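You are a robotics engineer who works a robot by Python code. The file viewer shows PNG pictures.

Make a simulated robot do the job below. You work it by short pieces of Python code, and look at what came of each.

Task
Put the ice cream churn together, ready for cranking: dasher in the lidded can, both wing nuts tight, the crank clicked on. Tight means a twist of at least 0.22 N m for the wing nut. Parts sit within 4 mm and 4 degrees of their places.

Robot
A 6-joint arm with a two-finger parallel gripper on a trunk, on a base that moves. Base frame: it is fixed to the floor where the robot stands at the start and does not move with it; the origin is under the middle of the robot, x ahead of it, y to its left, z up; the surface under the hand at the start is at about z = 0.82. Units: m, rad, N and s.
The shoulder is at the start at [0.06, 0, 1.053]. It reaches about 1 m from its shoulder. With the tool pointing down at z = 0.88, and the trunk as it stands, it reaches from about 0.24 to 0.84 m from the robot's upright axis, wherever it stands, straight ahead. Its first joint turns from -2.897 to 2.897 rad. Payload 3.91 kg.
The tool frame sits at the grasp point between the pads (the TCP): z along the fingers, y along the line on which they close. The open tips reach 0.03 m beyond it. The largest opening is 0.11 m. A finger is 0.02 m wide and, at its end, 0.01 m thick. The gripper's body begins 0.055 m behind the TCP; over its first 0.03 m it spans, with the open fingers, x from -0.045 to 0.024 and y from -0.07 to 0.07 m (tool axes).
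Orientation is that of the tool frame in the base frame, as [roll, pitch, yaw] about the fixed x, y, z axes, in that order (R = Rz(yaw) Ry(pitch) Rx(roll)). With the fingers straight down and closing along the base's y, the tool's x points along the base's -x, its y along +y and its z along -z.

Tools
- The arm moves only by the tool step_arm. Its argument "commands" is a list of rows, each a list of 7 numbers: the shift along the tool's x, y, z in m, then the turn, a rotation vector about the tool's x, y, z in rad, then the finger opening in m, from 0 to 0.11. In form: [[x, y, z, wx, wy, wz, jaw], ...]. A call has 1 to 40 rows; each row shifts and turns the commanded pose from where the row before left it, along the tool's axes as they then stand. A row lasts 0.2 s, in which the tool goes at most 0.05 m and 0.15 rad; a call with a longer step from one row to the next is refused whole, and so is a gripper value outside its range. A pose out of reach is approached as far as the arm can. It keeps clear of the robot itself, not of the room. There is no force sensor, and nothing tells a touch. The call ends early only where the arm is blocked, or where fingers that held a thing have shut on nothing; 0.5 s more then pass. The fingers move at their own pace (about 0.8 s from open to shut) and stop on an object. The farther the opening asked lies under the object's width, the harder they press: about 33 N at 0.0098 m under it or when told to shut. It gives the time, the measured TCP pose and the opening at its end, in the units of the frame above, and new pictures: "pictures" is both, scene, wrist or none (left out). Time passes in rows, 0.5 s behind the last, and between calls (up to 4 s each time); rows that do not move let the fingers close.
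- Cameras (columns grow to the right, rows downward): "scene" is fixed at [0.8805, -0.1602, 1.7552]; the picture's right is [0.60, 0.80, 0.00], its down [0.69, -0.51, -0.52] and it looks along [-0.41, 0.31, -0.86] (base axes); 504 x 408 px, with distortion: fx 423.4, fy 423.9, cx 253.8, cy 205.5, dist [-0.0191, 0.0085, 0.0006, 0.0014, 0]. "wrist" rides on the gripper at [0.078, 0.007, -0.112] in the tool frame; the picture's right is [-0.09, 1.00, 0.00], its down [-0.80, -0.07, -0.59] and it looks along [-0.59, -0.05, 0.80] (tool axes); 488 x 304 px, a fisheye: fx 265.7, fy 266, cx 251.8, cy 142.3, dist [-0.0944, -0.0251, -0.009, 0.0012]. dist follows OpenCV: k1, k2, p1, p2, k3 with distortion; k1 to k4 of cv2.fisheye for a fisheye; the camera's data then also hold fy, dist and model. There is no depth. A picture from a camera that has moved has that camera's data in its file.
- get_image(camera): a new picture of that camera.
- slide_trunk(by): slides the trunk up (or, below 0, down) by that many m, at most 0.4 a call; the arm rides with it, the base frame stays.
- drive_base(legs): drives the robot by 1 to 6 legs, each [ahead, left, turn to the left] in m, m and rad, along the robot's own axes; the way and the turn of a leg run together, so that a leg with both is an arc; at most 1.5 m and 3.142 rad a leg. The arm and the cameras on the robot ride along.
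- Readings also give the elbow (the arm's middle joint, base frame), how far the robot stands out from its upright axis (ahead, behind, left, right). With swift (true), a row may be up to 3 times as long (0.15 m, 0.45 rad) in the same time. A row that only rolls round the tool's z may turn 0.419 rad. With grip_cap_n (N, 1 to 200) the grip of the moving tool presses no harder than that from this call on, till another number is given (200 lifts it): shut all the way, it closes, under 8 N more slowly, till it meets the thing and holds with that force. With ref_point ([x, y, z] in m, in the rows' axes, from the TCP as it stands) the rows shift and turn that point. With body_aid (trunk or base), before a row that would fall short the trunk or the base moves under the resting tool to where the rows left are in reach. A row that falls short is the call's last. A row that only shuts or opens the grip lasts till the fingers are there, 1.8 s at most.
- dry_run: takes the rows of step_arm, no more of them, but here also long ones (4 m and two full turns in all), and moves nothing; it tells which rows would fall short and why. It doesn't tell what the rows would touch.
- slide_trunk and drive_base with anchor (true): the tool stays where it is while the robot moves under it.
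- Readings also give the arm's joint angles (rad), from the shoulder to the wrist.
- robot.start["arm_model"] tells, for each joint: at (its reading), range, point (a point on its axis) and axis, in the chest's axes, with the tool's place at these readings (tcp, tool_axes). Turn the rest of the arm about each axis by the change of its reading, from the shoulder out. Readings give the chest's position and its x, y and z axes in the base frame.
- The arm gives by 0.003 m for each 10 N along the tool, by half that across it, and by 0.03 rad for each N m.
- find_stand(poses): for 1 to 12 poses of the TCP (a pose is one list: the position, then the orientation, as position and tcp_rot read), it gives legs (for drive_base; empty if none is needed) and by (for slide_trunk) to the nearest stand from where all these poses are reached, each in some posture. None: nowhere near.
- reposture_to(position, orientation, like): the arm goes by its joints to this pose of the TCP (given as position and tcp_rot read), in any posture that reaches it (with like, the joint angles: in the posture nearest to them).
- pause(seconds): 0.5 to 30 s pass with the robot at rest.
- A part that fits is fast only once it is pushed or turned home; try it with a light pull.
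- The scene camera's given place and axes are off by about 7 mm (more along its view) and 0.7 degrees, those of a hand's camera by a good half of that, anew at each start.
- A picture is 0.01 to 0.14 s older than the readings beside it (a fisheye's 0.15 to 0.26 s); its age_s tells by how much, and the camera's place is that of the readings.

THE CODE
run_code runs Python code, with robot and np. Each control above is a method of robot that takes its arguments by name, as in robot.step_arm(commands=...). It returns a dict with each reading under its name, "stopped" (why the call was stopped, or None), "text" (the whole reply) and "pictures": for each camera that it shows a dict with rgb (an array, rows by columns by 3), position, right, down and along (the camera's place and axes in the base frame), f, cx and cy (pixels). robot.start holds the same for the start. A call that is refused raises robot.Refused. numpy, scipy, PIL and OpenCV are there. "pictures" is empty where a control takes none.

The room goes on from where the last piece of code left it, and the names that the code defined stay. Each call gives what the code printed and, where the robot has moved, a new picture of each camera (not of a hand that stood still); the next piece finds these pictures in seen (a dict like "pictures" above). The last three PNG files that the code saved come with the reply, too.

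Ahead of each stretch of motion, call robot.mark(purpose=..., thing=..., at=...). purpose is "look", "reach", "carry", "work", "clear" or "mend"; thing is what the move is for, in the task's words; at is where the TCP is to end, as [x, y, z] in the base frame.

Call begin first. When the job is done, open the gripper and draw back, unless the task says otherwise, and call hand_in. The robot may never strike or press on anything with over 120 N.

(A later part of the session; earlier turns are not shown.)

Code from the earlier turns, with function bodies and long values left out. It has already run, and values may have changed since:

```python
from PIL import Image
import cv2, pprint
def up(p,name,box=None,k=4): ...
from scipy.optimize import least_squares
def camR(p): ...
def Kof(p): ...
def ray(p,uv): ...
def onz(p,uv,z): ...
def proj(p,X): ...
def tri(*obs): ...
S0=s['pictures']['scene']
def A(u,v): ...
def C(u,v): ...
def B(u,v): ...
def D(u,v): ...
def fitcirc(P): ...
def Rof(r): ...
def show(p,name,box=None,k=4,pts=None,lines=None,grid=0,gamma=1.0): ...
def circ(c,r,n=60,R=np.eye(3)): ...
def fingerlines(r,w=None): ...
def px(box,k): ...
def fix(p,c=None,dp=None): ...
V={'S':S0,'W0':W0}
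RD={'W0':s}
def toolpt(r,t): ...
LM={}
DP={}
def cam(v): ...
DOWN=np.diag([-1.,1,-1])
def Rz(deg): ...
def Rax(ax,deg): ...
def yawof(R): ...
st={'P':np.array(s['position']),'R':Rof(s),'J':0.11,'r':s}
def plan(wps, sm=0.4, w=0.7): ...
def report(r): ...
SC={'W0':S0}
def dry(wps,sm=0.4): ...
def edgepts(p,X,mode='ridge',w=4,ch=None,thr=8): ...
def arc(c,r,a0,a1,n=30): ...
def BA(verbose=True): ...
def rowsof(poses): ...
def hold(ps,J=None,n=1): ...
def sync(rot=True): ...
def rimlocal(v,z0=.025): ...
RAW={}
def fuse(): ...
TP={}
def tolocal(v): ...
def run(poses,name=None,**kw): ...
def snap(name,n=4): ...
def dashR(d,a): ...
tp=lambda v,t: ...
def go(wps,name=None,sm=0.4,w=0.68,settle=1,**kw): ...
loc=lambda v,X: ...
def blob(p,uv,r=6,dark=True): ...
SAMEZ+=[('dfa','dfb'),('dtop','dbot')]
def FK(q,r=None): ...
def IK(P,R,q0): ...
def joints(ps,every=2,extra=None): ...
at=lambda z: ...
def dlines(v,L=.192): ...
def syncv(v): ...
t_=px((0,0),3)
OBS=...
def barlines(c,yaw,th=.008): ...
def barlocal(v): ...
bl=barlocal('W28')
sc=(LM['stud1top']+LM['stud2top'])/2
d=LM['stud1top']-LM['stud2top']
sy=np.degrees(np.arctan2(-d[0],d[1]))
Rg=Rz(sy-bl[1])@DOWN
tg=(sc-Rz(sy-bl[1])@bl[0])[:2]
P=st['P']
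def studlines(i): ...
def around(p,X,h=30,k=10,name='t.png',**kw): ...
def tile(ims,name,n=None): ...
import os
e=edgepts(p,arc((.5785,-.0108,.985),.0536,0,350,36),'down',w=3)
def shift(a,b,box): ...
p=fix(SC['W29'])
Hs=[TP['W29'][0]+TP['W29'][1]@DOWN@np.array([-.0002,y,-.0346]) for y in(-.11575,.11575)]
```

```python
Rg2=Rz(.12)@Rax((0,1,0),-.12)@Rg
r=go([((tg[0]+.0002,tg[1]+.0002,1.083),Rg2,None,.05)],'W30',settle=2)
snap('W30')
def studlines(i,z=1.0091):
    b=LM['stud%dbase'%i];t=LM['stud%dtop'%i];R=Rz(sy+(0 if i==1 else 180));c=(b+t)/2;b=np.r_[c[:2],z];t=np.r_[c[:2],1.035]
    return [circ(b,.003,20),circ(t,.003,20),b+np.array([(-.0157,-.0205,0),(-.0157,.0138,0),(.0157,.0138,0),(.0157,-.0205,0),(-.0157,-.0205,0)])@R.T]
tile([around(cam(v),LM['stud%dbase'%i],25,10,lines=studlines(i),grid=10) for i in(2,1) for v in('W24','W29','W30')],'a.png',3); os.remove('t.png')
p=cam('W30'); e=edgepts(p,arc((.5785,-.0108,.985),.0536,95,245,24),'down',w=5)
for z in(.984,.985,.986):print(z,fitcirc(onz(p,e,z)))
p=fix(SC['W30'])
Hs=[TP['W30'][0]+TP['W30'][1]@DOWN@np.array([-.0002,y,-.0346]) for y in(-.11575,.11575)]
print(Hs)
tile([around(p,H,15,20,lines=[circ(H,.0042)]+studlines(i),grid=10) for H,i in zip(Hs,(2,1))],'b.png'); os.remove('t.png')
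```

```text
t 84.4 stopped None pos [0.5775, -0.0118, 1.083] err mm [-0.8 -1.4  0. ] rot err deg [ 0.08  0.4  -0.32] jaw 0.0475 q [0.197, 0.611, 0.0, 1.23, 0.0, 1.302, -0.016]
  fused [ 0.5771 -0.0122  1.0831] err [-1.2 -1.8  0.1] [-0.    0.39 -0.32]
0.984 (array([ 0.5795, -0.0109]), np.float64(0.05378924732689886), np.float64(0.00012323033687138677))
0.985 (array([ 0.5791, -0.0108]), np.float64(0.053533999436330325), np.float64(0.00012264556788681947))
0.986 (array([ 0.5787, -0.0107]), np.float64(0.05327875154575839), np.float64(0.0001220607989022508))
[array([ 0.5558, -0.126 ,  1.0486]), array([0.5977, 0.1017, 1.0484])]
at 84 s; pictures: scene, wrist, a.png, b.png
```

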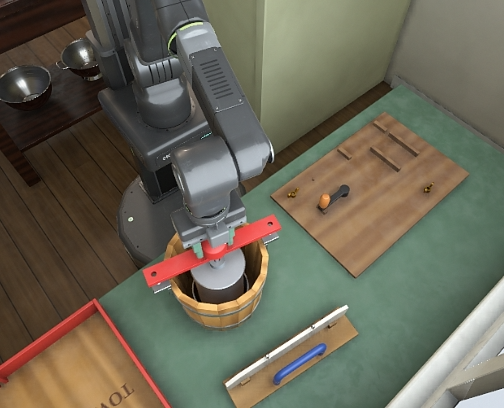

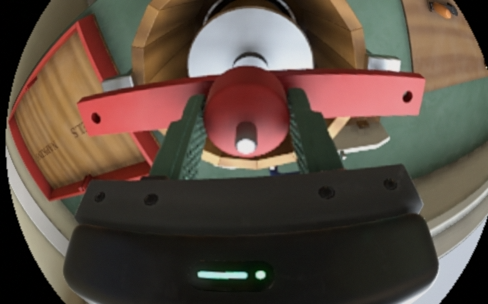

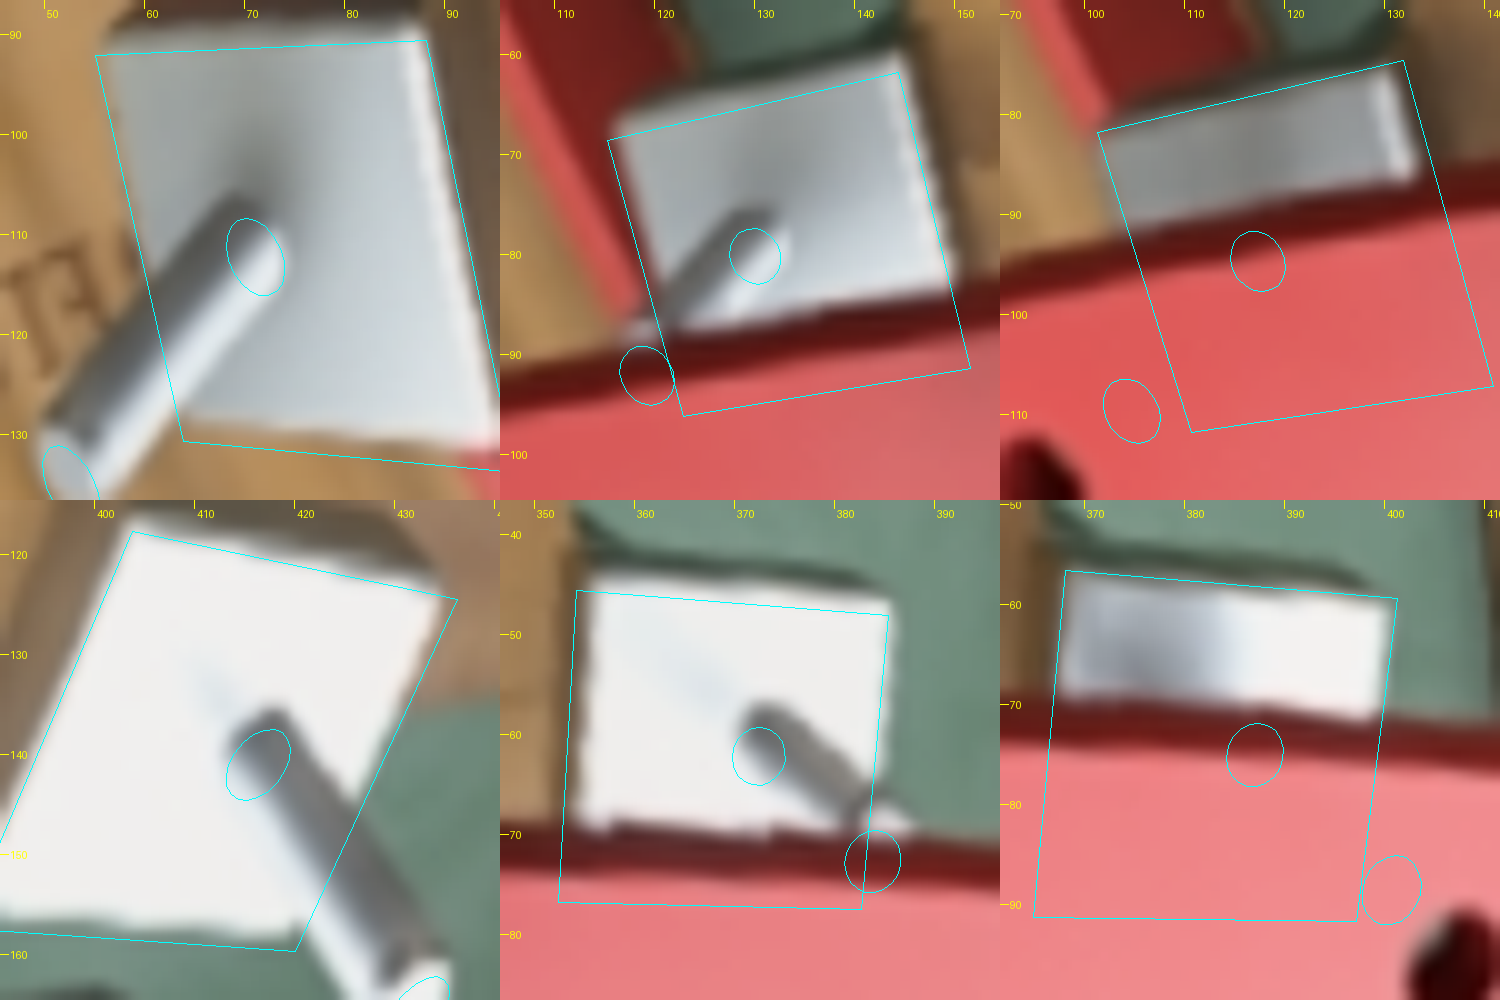

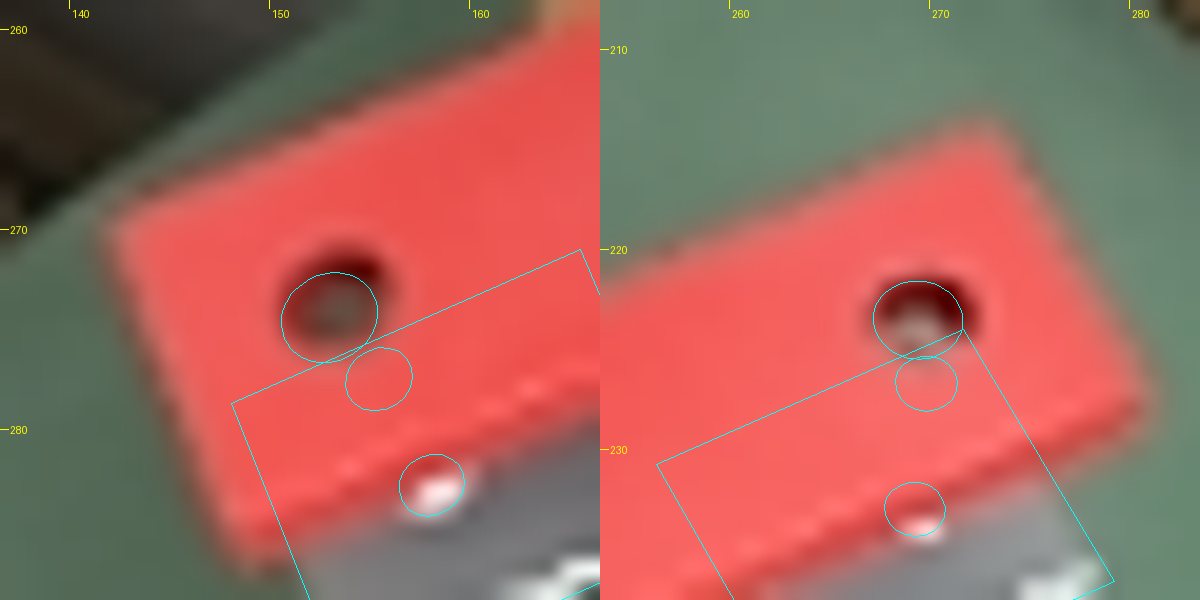

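```python
P=st['P']+[.0013,.0009,0]; Rg3=Rz(.35)@Rax((0,1,0),-.2)@Rg2
r=go([(P-[0,0,.002],Rg3,None,.008),((*P[:2],1.067),Rg3,None,.02)],'W31',settle=1)
show(cam('W31'),'a.png',k=3,pts=[LM[k] for k in ('stud1top','stud2top')])
```

```text
t 86.6 stopped None pos [0.5768, -0.0107, 1.0656] err mm [-2.8 -1.2 -1.4] rot err deg [ 0.11 -0.22 -0.15] jaw 0.0475 q [0.197, 0.621, 0.0, 1.262, 0.003, 1.25, -0.024]
  fused [ 0.5773 -0.0104  1.0662] err [-2.3 -0.9 -0.8] [ 0.14 -0.15 -0.14]
at 87 s; pictures: scene, wrist, a.png
```

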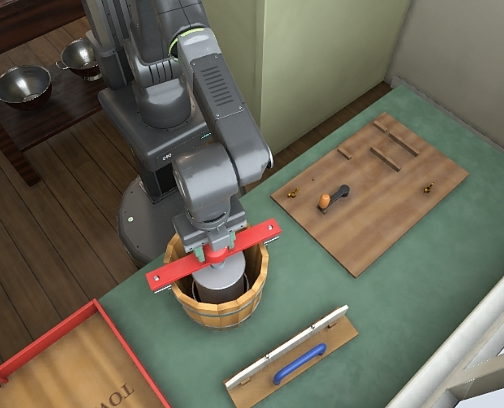

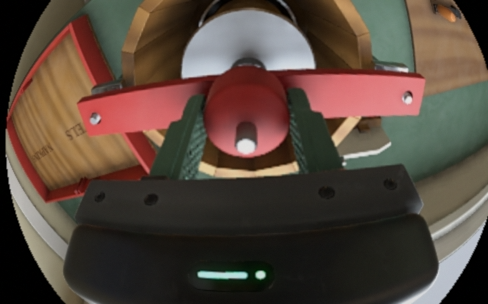

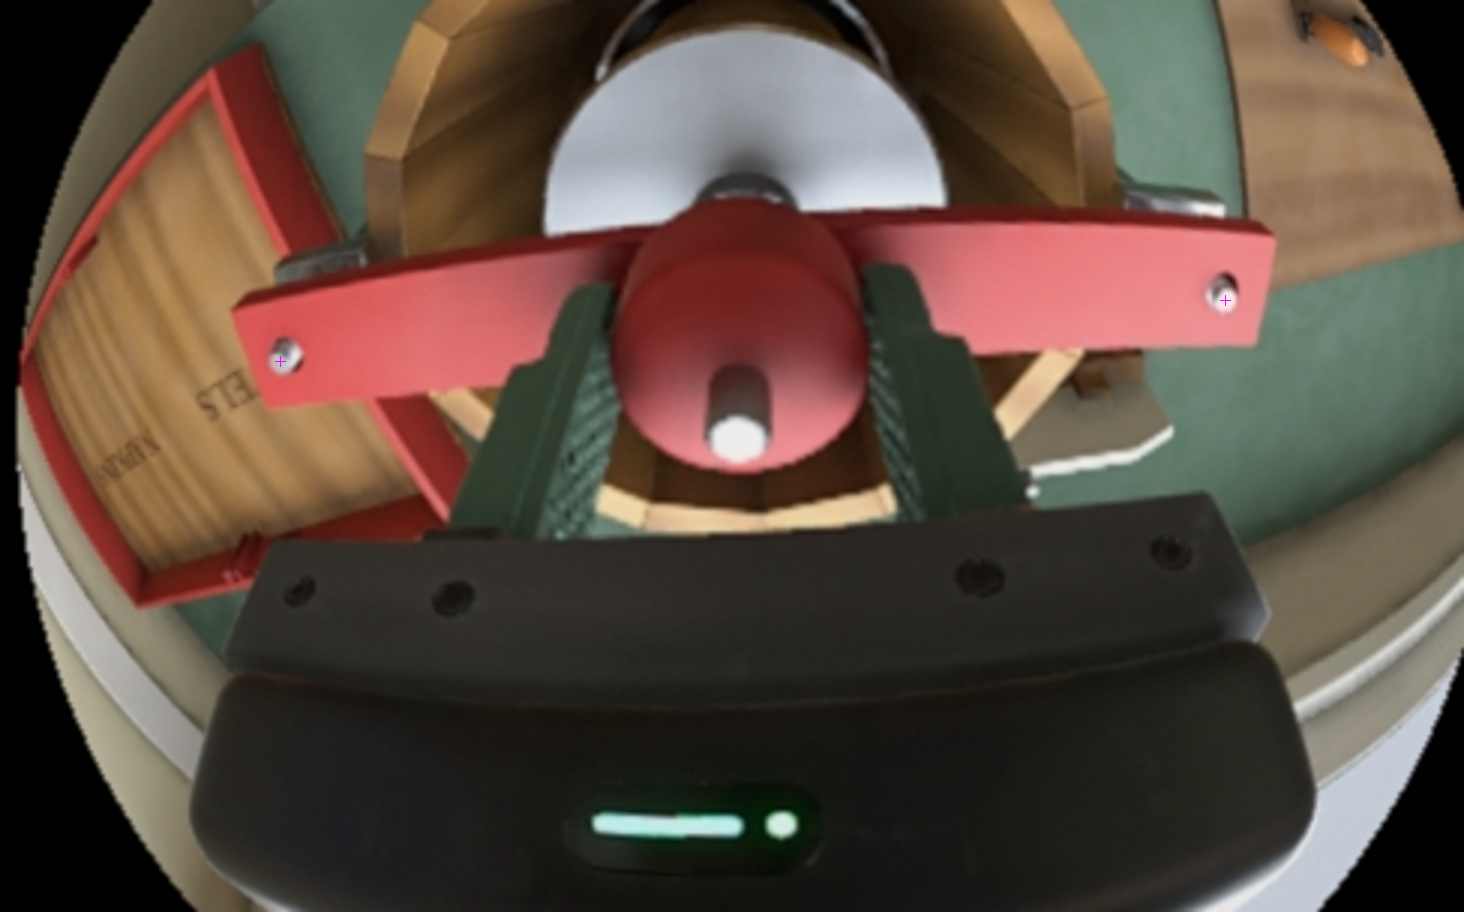

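```python
r=go([((*st['P'][:2],1.0485),None,None,.025)],'W32',settle=1)
snap('W32')
show(cam('W32'),'a.png',k=3,pts=[LM[k] for k in ('stud1top','stud2top')])
show(fix(SC['W32']),'b.png',(130,195,290,305),8)
```

```text
t 88.0 stopped None pos [0.5787, -0.0116, 1.0525] err mm [-0.9 -2.1  4. ] rot err deg [ 0.   -0.2  -0.15] jaw 0.0475 q [0.195, 0.639, 0.0, 1.276, 0.003, 1.22, -0.024]
  fused [ 0.5781 -0.0113  1.0532] err [-1.6 -1.8  4.7] [ 0.03 -0.15 -0.15]
at 88 s; pictures: scene, wrist, a.png, b.png
```

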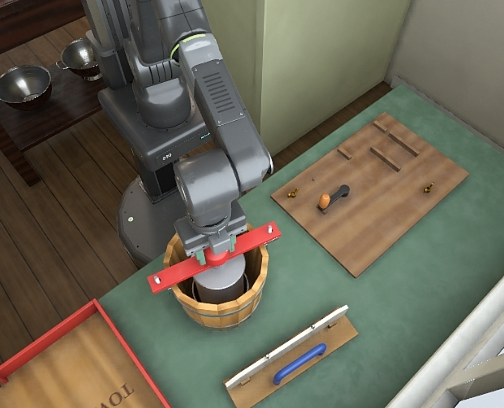

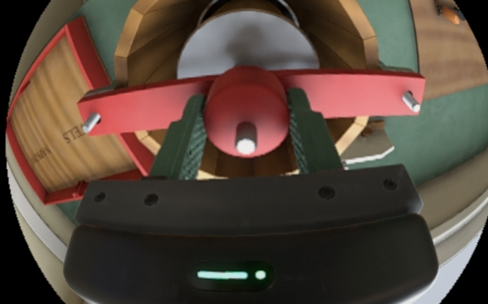

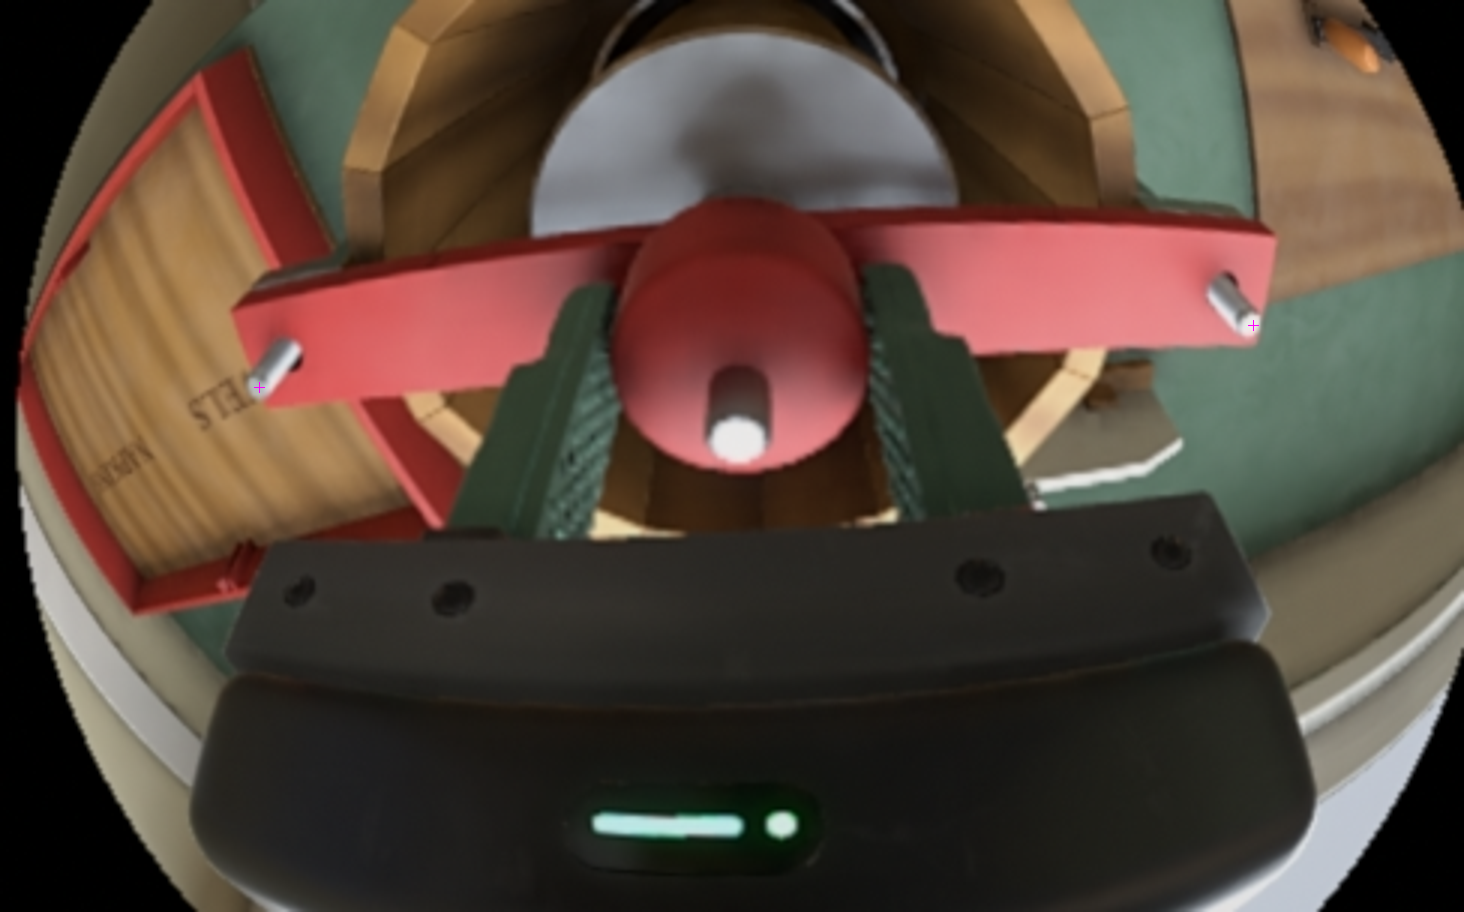

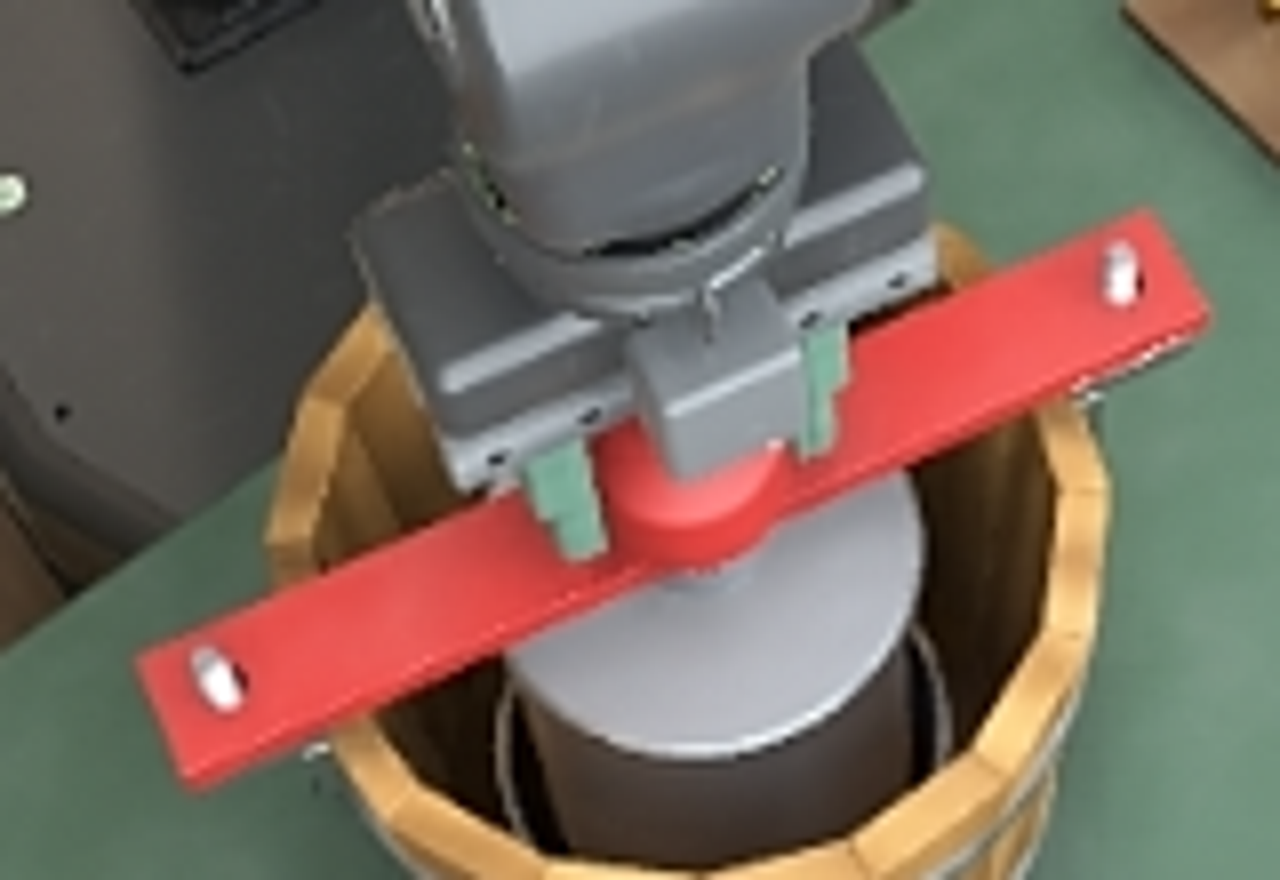

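```python
OBS+=[('stud2top','W32',t_(259,387),.7),('stud1top','W32',t_(1249,324),.7)]
c_=px((30,85),9)
w1=[tri((cam('W0'),C(141,101)),(cam('W26'),c_(91,258)),(cam('S'),A(146,523))),tri((cam('W0'),C(226,96)),(cam('W26'),c_(171,230)),(cam('S'),A(187,494)))]; print(w1)
W=onz(cam('W0'),[C(141,101),C(226,96)],.848); d=W[1]-W[0]; y1=np.degrees(np.arctan2(-d[0],d[1])); print(W,y1)
b_=px((350,70),14);c_=px((325,50),14);d_=px((375,5),14)
w2=[tri((cam('W22'),b_(272,690)),(cam('W20'),c_(256,490)),(cam('W13'),d_(650,578))),tri((cam('W22'),b_(729,628)),(cam('W20'),c_(659,452)),(cam('W13'),d_(475,195)))];print(w2)
d=w2[1][0]-w2[0][0]; y2=np.degrees(np.arctan2(-d[0],d[1])); print(y2)
robot.mark(purpose='clear',thing='gear frame',at=[.578,-.01,1.115])
r=run(hold([(st['P']+[0,0,.0045],st['R'],0.)],.07,1))
n1=LM['nut1']; Rn=Rz(y1+90)@DOWN
if r['gripper_width']>.06:
    st['P']=st['P']+[-.0012,-.001,0]
    robot.mark(purpose='reach',thing='wing nut',at=[n1[0],n1[1],.861])
    P=st['P']
    r=go([((P[0]-.005,P[1],1.115),None,None,.12),((.51,.17,1.12),Rz(40)@DOWN,.05,.2),((n1[0],n1[1]-.005,.98),Rn,.035,.2),((n1[0],n1[1],.90),Rn,.035,.1)],'W33',settle=2)
    snap('W33')
    show(cam('W33'),'a.png',k=3,pts=[LM[k] for k in ('nut1','hub','knob','knot')],grid=20)
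    around(cam('W33'),n1,35,14,'b.png',grid=10,gamma=.7); print(proj(cam('W33'),n1))
    show(fix(SC['W33']),'c.png',(130,195,290,305),8)
```

```text
[(array([0.479 , 0.2686, 0.8485]), [array([0.1, 0. ]), array([-0.2, -0.2]), array([0.1, 0.1])]), (array([0.4774, 0.2971, 0.8486]), [array([-0.3,  0.1]), array([ 0. , -0.2]), array([ 0.1, -0.1])])]
[[0.4791 0.2686 0.848 ]
 [0.4773 0.2977 0.848 ]] 3.5029622868083097
[(array([0.6772, 0.5614, 0.8487]), [array([ 0.1, -0.1]), array([-0.2,  0.2]), array([-0.1, -0.1])]), (array([0.6745, 0.5894, 0.8484]), [array([ 0.3, -0.1]), array([-0.3,  0.2]), array([-0.1, -0. ])])]
5.427471998608937
t 89.2 stopped None pos [0.5788, -0.0093, 1.0537] err mm [-0.8  0.2  0.7] rot err deg [ 0.11 -0.22 -0.15] jaw 0.0697 q [0.195, 0.639, 0.0, 1.276, 0.003, 1.22, -0.024]
t 94.6 stopped None pos [0.4776, 0.2853, 0.9016] err mm [-0.3  1.6  1.6] rot err deg [-0.01  0.09 -0.42] jaw 0.0345 q [-0.442, 0.696, 0.0, 1.749, -0.002, 0.696, -1.183]
  fused [0.4784 0.2844 0.9015] err [0.5 0.7 1.5] [-0.05  0.01 -0.31]
[247.6591  81.8534]
at 95 s; pictures: scene, wrist, a.png, b.png, c.png
```

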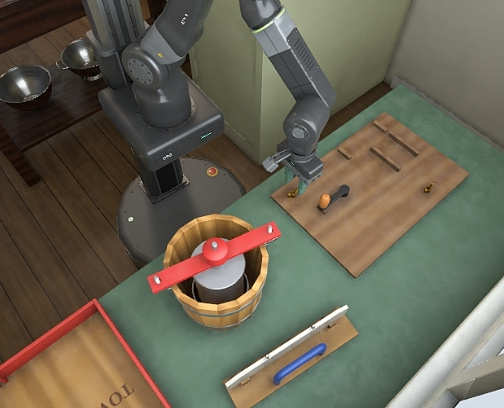

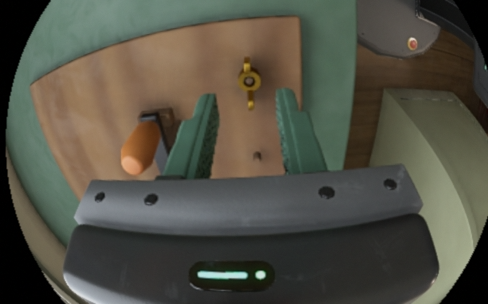

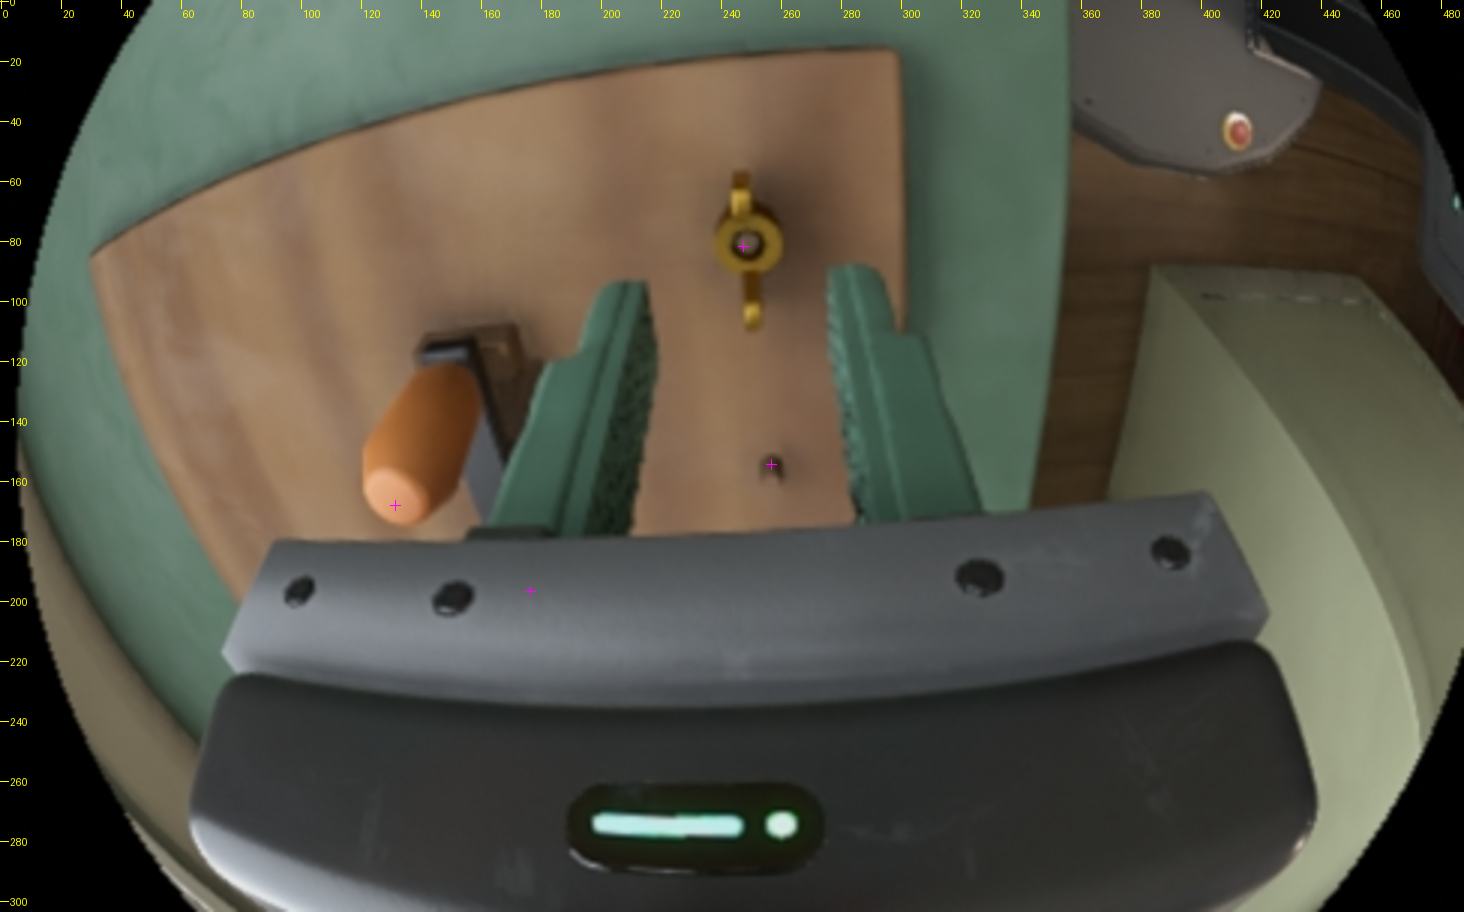

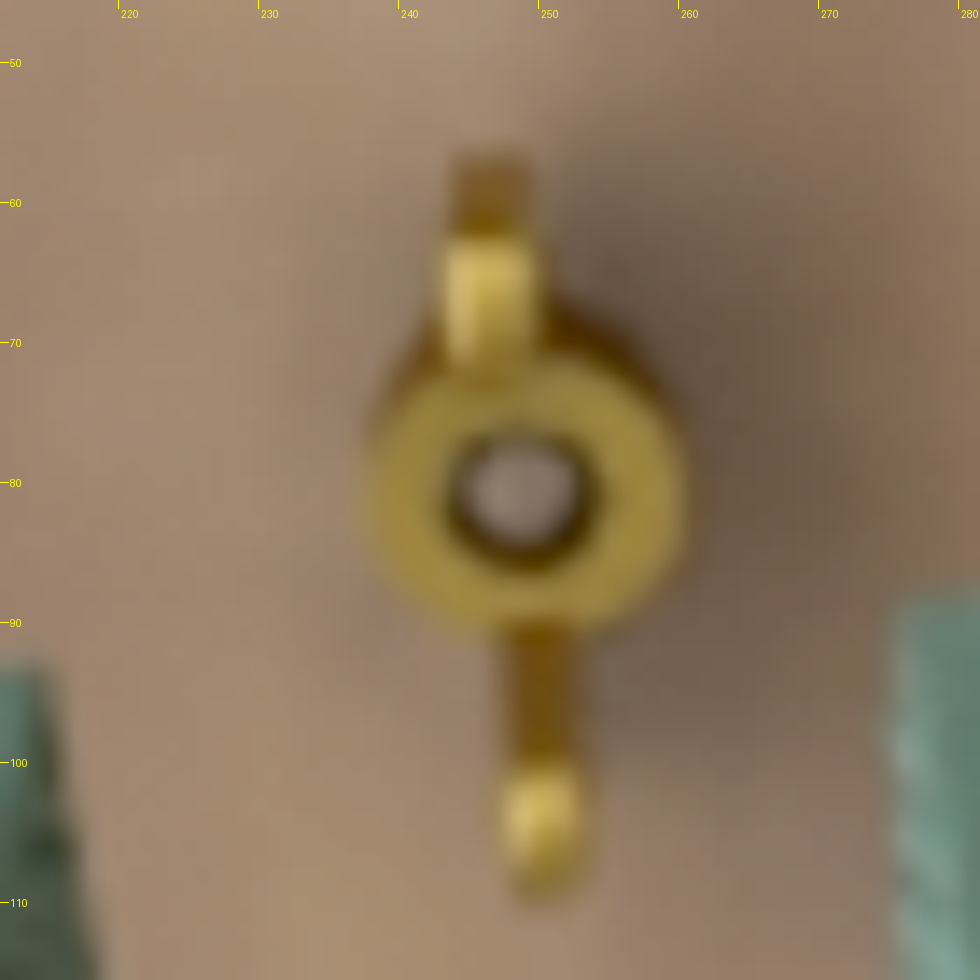

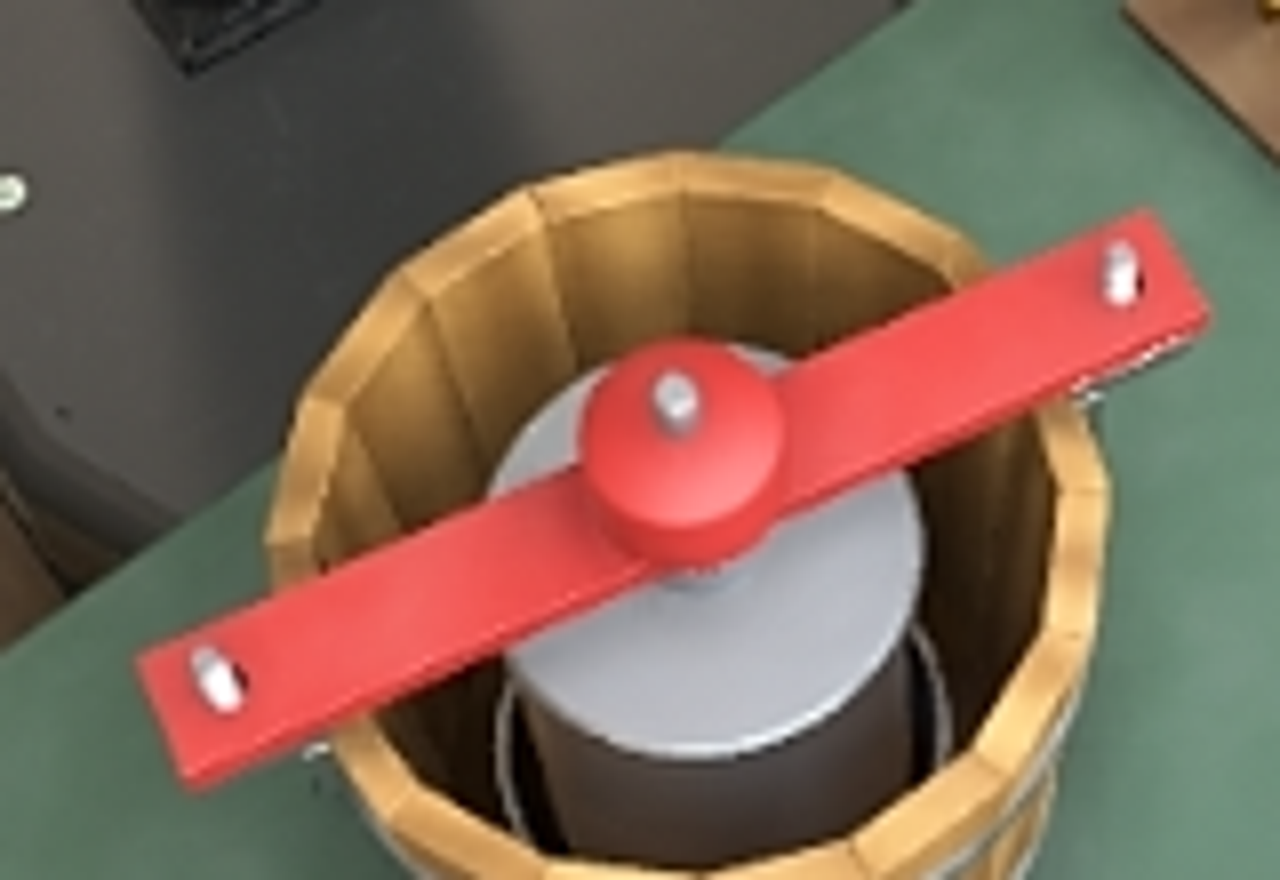

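```python
b_=px((212,46),14); c_=px((30,85),9)
SAMEZ.remove(('boardc','knot')); SAMEZ.append(('nut1','nut2'))
OBS[:]=[o for o in OBS if o[0]!='knot' and o[:2]!=('nut1','W26')]
OBS+=[('nut1','W33',b_(525,499),.3),('nut1','W26',c_(153,203),.6),('knob','W33',t_(397,496),.6),('knob','W26',c_(277,868),.6),('boardc','W33',t_(90,255),.8)]
BA(['nut','board','stud','knob','hub'])
n1=LM['nut1']
print('hub width',np.linalg.norm(np.diff(onz(cam('W33'),[b_(361,499),b_(688,499)],n1[2]),axis=0)))
true=TP['W33'][0]+DP['W33'][:3]; print(true,true-st['P'])
st['P']=st['P']+(true-st['P'])*[.7,.7,.6]
r=go([((n1[0],n1[1],.8607),None,.028,.05)],'W34',settle=1)
snap('W34')
zl=n1[2]-TP['W34'][0][2]
around(tolocal('W34'),(0,0,zl),35,14,'a.png',grid=10,gamma=.7,lines=[circ((0,0,zl),.008),circ((0,0,zl),.0038)]); print(zl,proj(tolocal('W34'),(0,0,zl)))
```

```text
cal {'s': array([0.0014, 0.0071, 0.003 , 0.0055, 0.0137, 0.0012]), 'w': array([ 0.0026,  0.001 ,  0.0011, -0.0067,  0.0064, -0.0093])} 
sd [0.0018 0.0022 0.0016 0.0025 0.002  0.0018 0.0004 0.0004 0.0005 0.002  0.0017 0.0012] cost 62.31360516654494 637
canrim [0.6598 0.3457 0.978  0.0506] [0.0004 0.0005 0.0008 0.0002]
can2 [0.6489 0.3024 0.9778 0.0501] [0.0005 0.0006 0.0008 0.0002]
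can3 [ 0.5783 -0.0111  0.9832  0.0497] [0.0005 0.0005 0.0009 0.0002]
ring [ 0.5768 -0.0115  0.8546  0.0608] [0.0009 0.0006 0.0022 0.0006]
boardc [0.7375 0.2565 0.8286] [0.0008 0.0007 0.001 ]
boardc2 [0.707  0.7135 0.8287] [0.0009 0.0015 0.0011]
hub [0.55   0.3931 0.85  ] [0.0008 0.0008 0.0013]
knob [0.5556 0.3136 0.8948] [0.0007 0.0009 0.0011]
nut1 [0.4773 0.2833 0.8396] [0.0005 0.0006 0.0011]
nut2 [0.6743 0.5761 0.8396] [0.0007 0.0007 0.0011]
stud1base [0.598  0.1028 1.0091] [0.0005 0.0004 0.0007]
stud1top [0.5982 0.1028 1.035 ] [0.0004 0.0004 0.0006]
stud2base [ 0.5572 -0.1251  1.009 ] [0.0005 0.0006 0.0007]
stud2top [ 0.5572 -0.125   1.0348] [0.0005 0.0006 0.0006]
DP {'W0': array([ 0.1,  0.4,  0.4,  0.1, -0.8,  0.8]), 'W1': array([-0.1,  1.3,  0.1,  0.4,  0.2,  0.9]), 'W2': array([-0.1, -0.3, -0.2, -0.5,  0.2, -0.2]), 'W3': array([-1.2, -1. ,  1. , -0.4,  0.9, -0.4]), 'W7': array([-0.1,  0.1, -0.3, -0. ,  0.1,  0.3]), 'W10': array([ 0.2,  0. , -0.1,  0.5, -0.7, -0.1]), 'W11': array([ 0. , -0.8, -0.7, -1. , -0.3,  0.4]), 'W12': array([ 0.2,  0. , -0. ,  0. , -0.2, -0. ]), 'W13': array([ 0.3, -0.3,  0.6, -0.2,  0.1, -0.7]), 'W14': array([ 0.1,  0.1, -0.2,  0.2, -0. , -0.4]), 'W16': array([ 0.1,  0. , -0.1,  0.3, -0. ,  0.1]), 'W18': array([-0.5, -0.7, -0.1, -0. ,  0.1, -0.6]), 'W19': array([ 0.6,  0.3,  0.1, -0.2, -0.5,  0.8]), 'W20': array([ 0.5,  0.2, -0.1, -0.2, -0.3, -0.4]), 'W21': array([-0.1, -0.2,  0.1, -0.2,  0.1,  0.1]), 'W22': array([-0.6, -0. , -0.5,  0. ,  1. , -0.1]), 'W23': array([-0. , -0.2, -0.2, -0.3,  0.1, -0.2]), 'W26': array([-0. ,  0. , -0.3,  0.5,  0.1, -0.1]), 'W32': array([ 0.1,  0.4,  0.4,  0.5, -0.3,  0.1]), 'W33': array([ 0.2,  0.3,  0.4,  0.5, -0.5,  0.3])}
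big: [('p1a', 'S', array([1.7, 0.3])), ('dfa', 'W0', array([ 1.3, -0.1])), ('known', 'W0', array([ 1.1, -1.3])), ('known', 'W0', array([-1.3, -0.2])), ('known', 'W11', array([-1.8, -0.4]))]
hub width 0.016629920486438913
[0.4785 0.2847 0.9019] [0.0006 0.001  0.0019]
t 96.3 stopped None pos [0.4781, 0.2825, 0.8593] err mm [ 0.8 -0.8 -1.4] rot err deg [ 0.05  0.09 -0.42] jaw 0.0287 q [-0.44, 0.787, 0.0, 1.759, 0.002, 0.593, -1.189]
  fused [0.4781 0.2829 0.8594] err [ 0.8 -0.5 -1.3] [ 0.03  0.01 -0.33]
-0.019832176145560987 [246.0807 112.888 ]
at 96 s; pictures: scene, wrist, a.png
```

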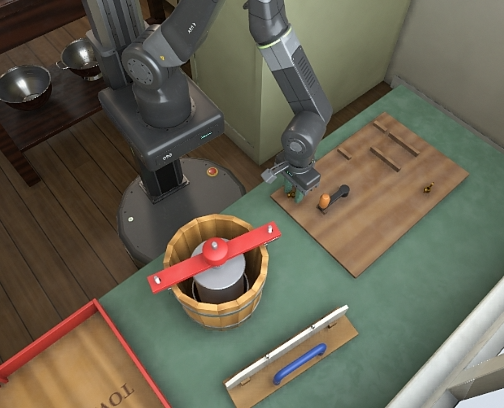

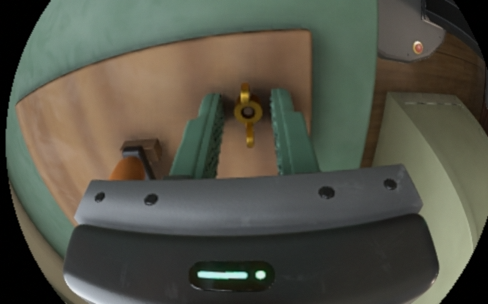

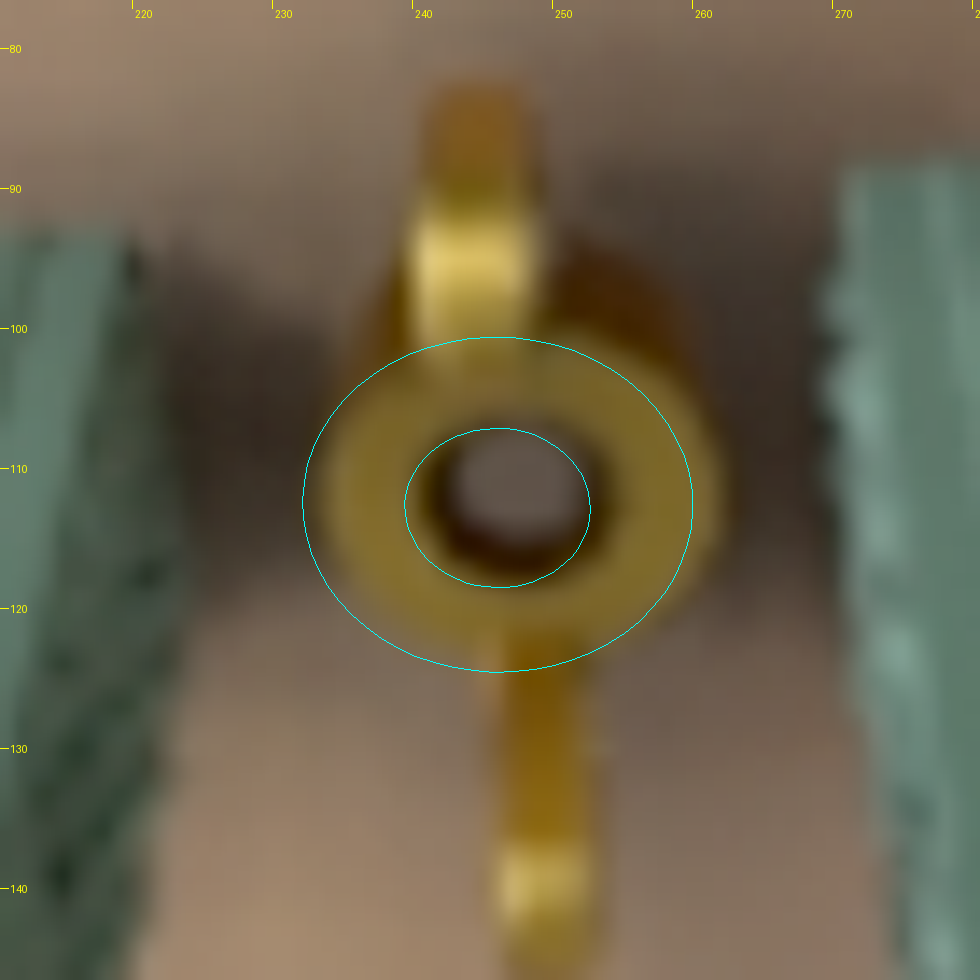

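```python
ps=hold([(st['P']+[-.0007,0,.0008],st['R'],.028)],0.0,2)
r=run(ps,'W35'); snap('W35')
zl=n1[2]-TP['W35'][0][2]
i1=around(tolocal('W35'),(0,0,-.0205),35,10,'a.png',grid=10,gamma=.7,lines=[circ((0,0,zl),.008),circ((0,0,zl),.0038)]); print(zl)
if .013<r['gripper_width']<.018:
    s2=(LM['stud2top']+LM['stud2base'])/2
    robot.mark(purpose='carry',thing='wing nut',at=[s2[0],s2[1],1.066])
    P=st['P']
    wps=[(P+[0,0,.035],None,None,.06),((.48,.25,1.07),Rz(105)@DOWN,None,.2),((.5,.13,1.135),Rz(120)@DOWN,None,.2),((s2[0]-.005,s2[1]+.02,1.135),Rz(144)@DOWN,None,.2),((s2[0],s2[1],1.11),None,None,.1),((s2[0],s2[1],1.095),None,None,.05)]
    joints(plan(wps),8)
    r=go(wps,'W36',settle=2); snap('W36')
    i2=around(tolocal('W36'),(0,0,-.0205),35,10,'a.png',grid=10,gamma=.7,lines=[circ((0,0,zl),.008),circ((0,0,zl),.0038)])
    tile([i1,i2],'a.png')
    show(cam('W36'),'b.png',k=3,lines=studlines(1,1.018)[:2]+studlines(2,1.018)[:2],grid=20)
```

```text
t 97.4 stopped None pos [0.4779, 0.2822, 0.8598] err mm [ 1.3 -1.1 -1.7] rot err deg [ 0.05  0.21 -0.42] jaw 0.0148 q [-0.438, 0.785, 0.0, 1.758, 0.002, 0.597, -1.189]
  fused [0.4779 0.2826 0.8599] err [ 1.3 -0.8 -1.6] [ 0.01  0.12 -0.34]
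-0.020304809419630865
0 [0.477 0.283 0.865] [-0.44  0.78  0.    1.76 -0.    0.6  -1.19] 
8 [0.484 0.227 1.081] [-0.31  0.38  0.    1.59 -0.    1.17 -1.57] 
16 [ 0.545 -0.071  1.135] [ 0.32  0.56  0.    1.17  0.    1.42 -2.78] 
21 [ 0.557 -0.125  1.095] [ 0.41  0.67  0.    1.1   0.    1.37 -2.92] 
t 103.0 stopped None pos [0.5543, -0.1259, 1.0949] err mm [-2.9 -0.8 -0.1] rot err deg [ 0.19  0.22 -0.04] jaw 0.0148 q [0.408, 0.66, 0.0, 1.119, 0.0, 1.365, -2.92]
  fused [ 0.5547 -0.1262  1.0943] err [-2.5 -1.2 -0.7] [ 0.15  0.19 -0.05]
at 103 s; pictures: scene, wrist, a.png, b.png
```

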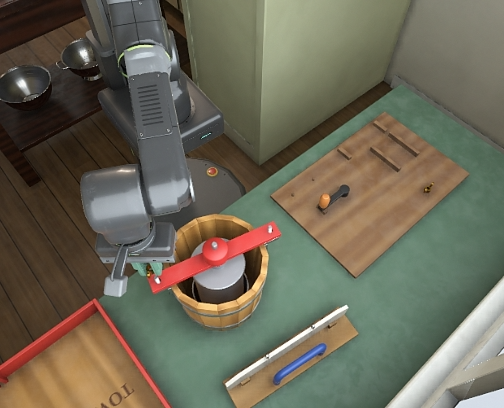

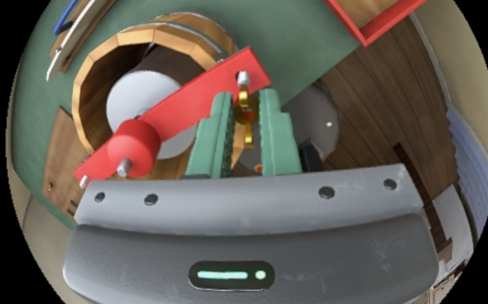

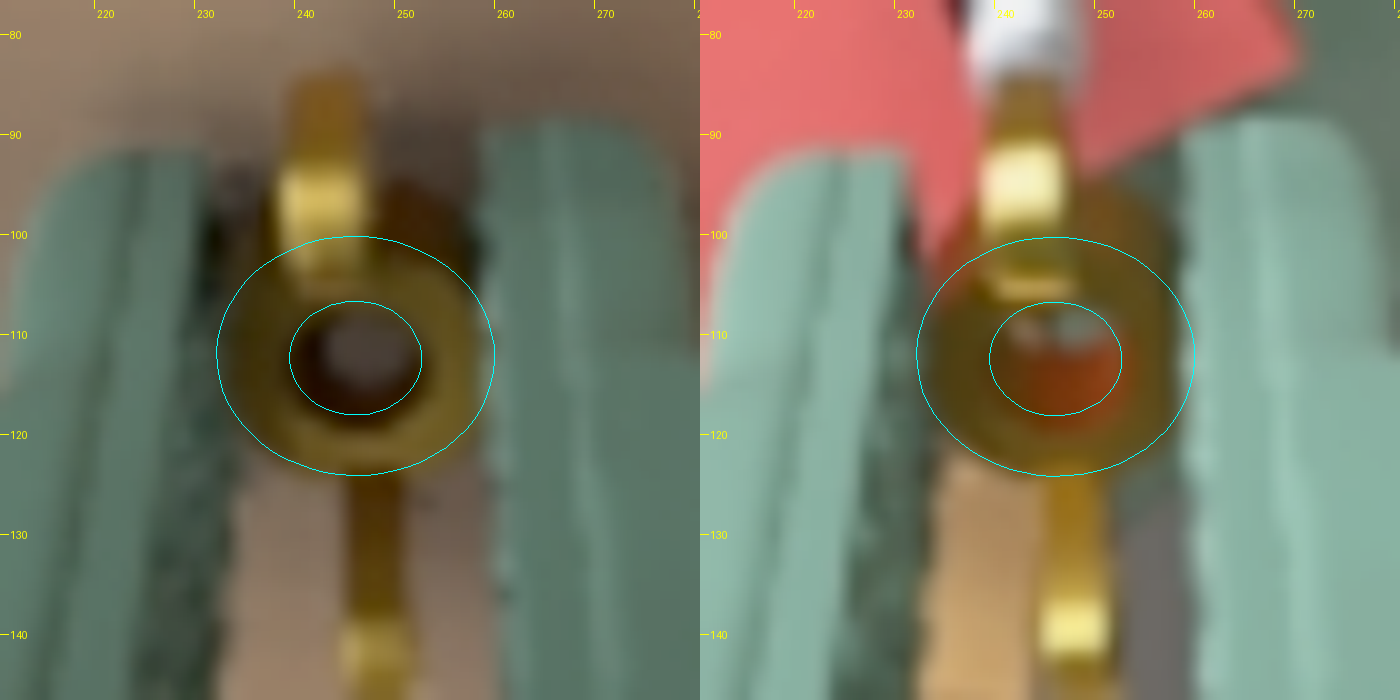

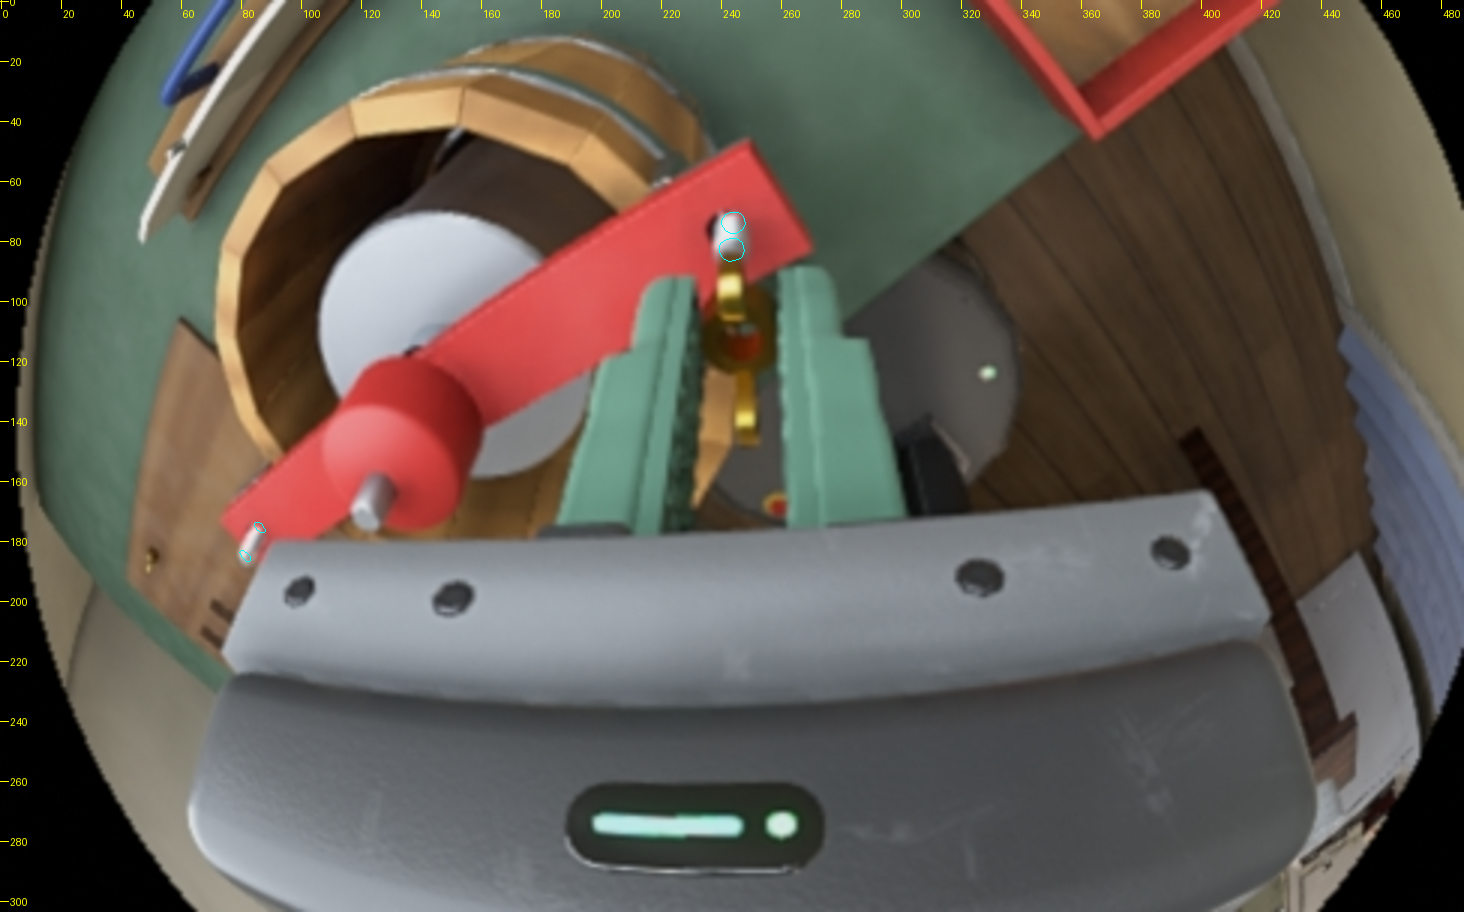

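```python
tile([around(cam('W36'),LM['stud%dtop'%i],20,16,lines=studlines(i,1.018)[:2],grid=10) for i in(2,1)],'a.png'); os.remove('t.png')
print([proj(cam('W36'),LM['stud%dtop'%i]) for i in (2,1)])
p=fix(SC['W36']); around(p,LM['stud2top'],25,16,'b.png',lines=studlines(2,1.018)[:2]+[circ(tp('W36',(0,0,.0205)),.008),circ(tp('W36',(0,0,.0313)),.008)]+fingerlines(RD['W36']))
```

```text
[array([243.5396,  82.8083]), array([ 81.3878, 184.9984])]
at 103 s; pictures: a.png, b.png
```

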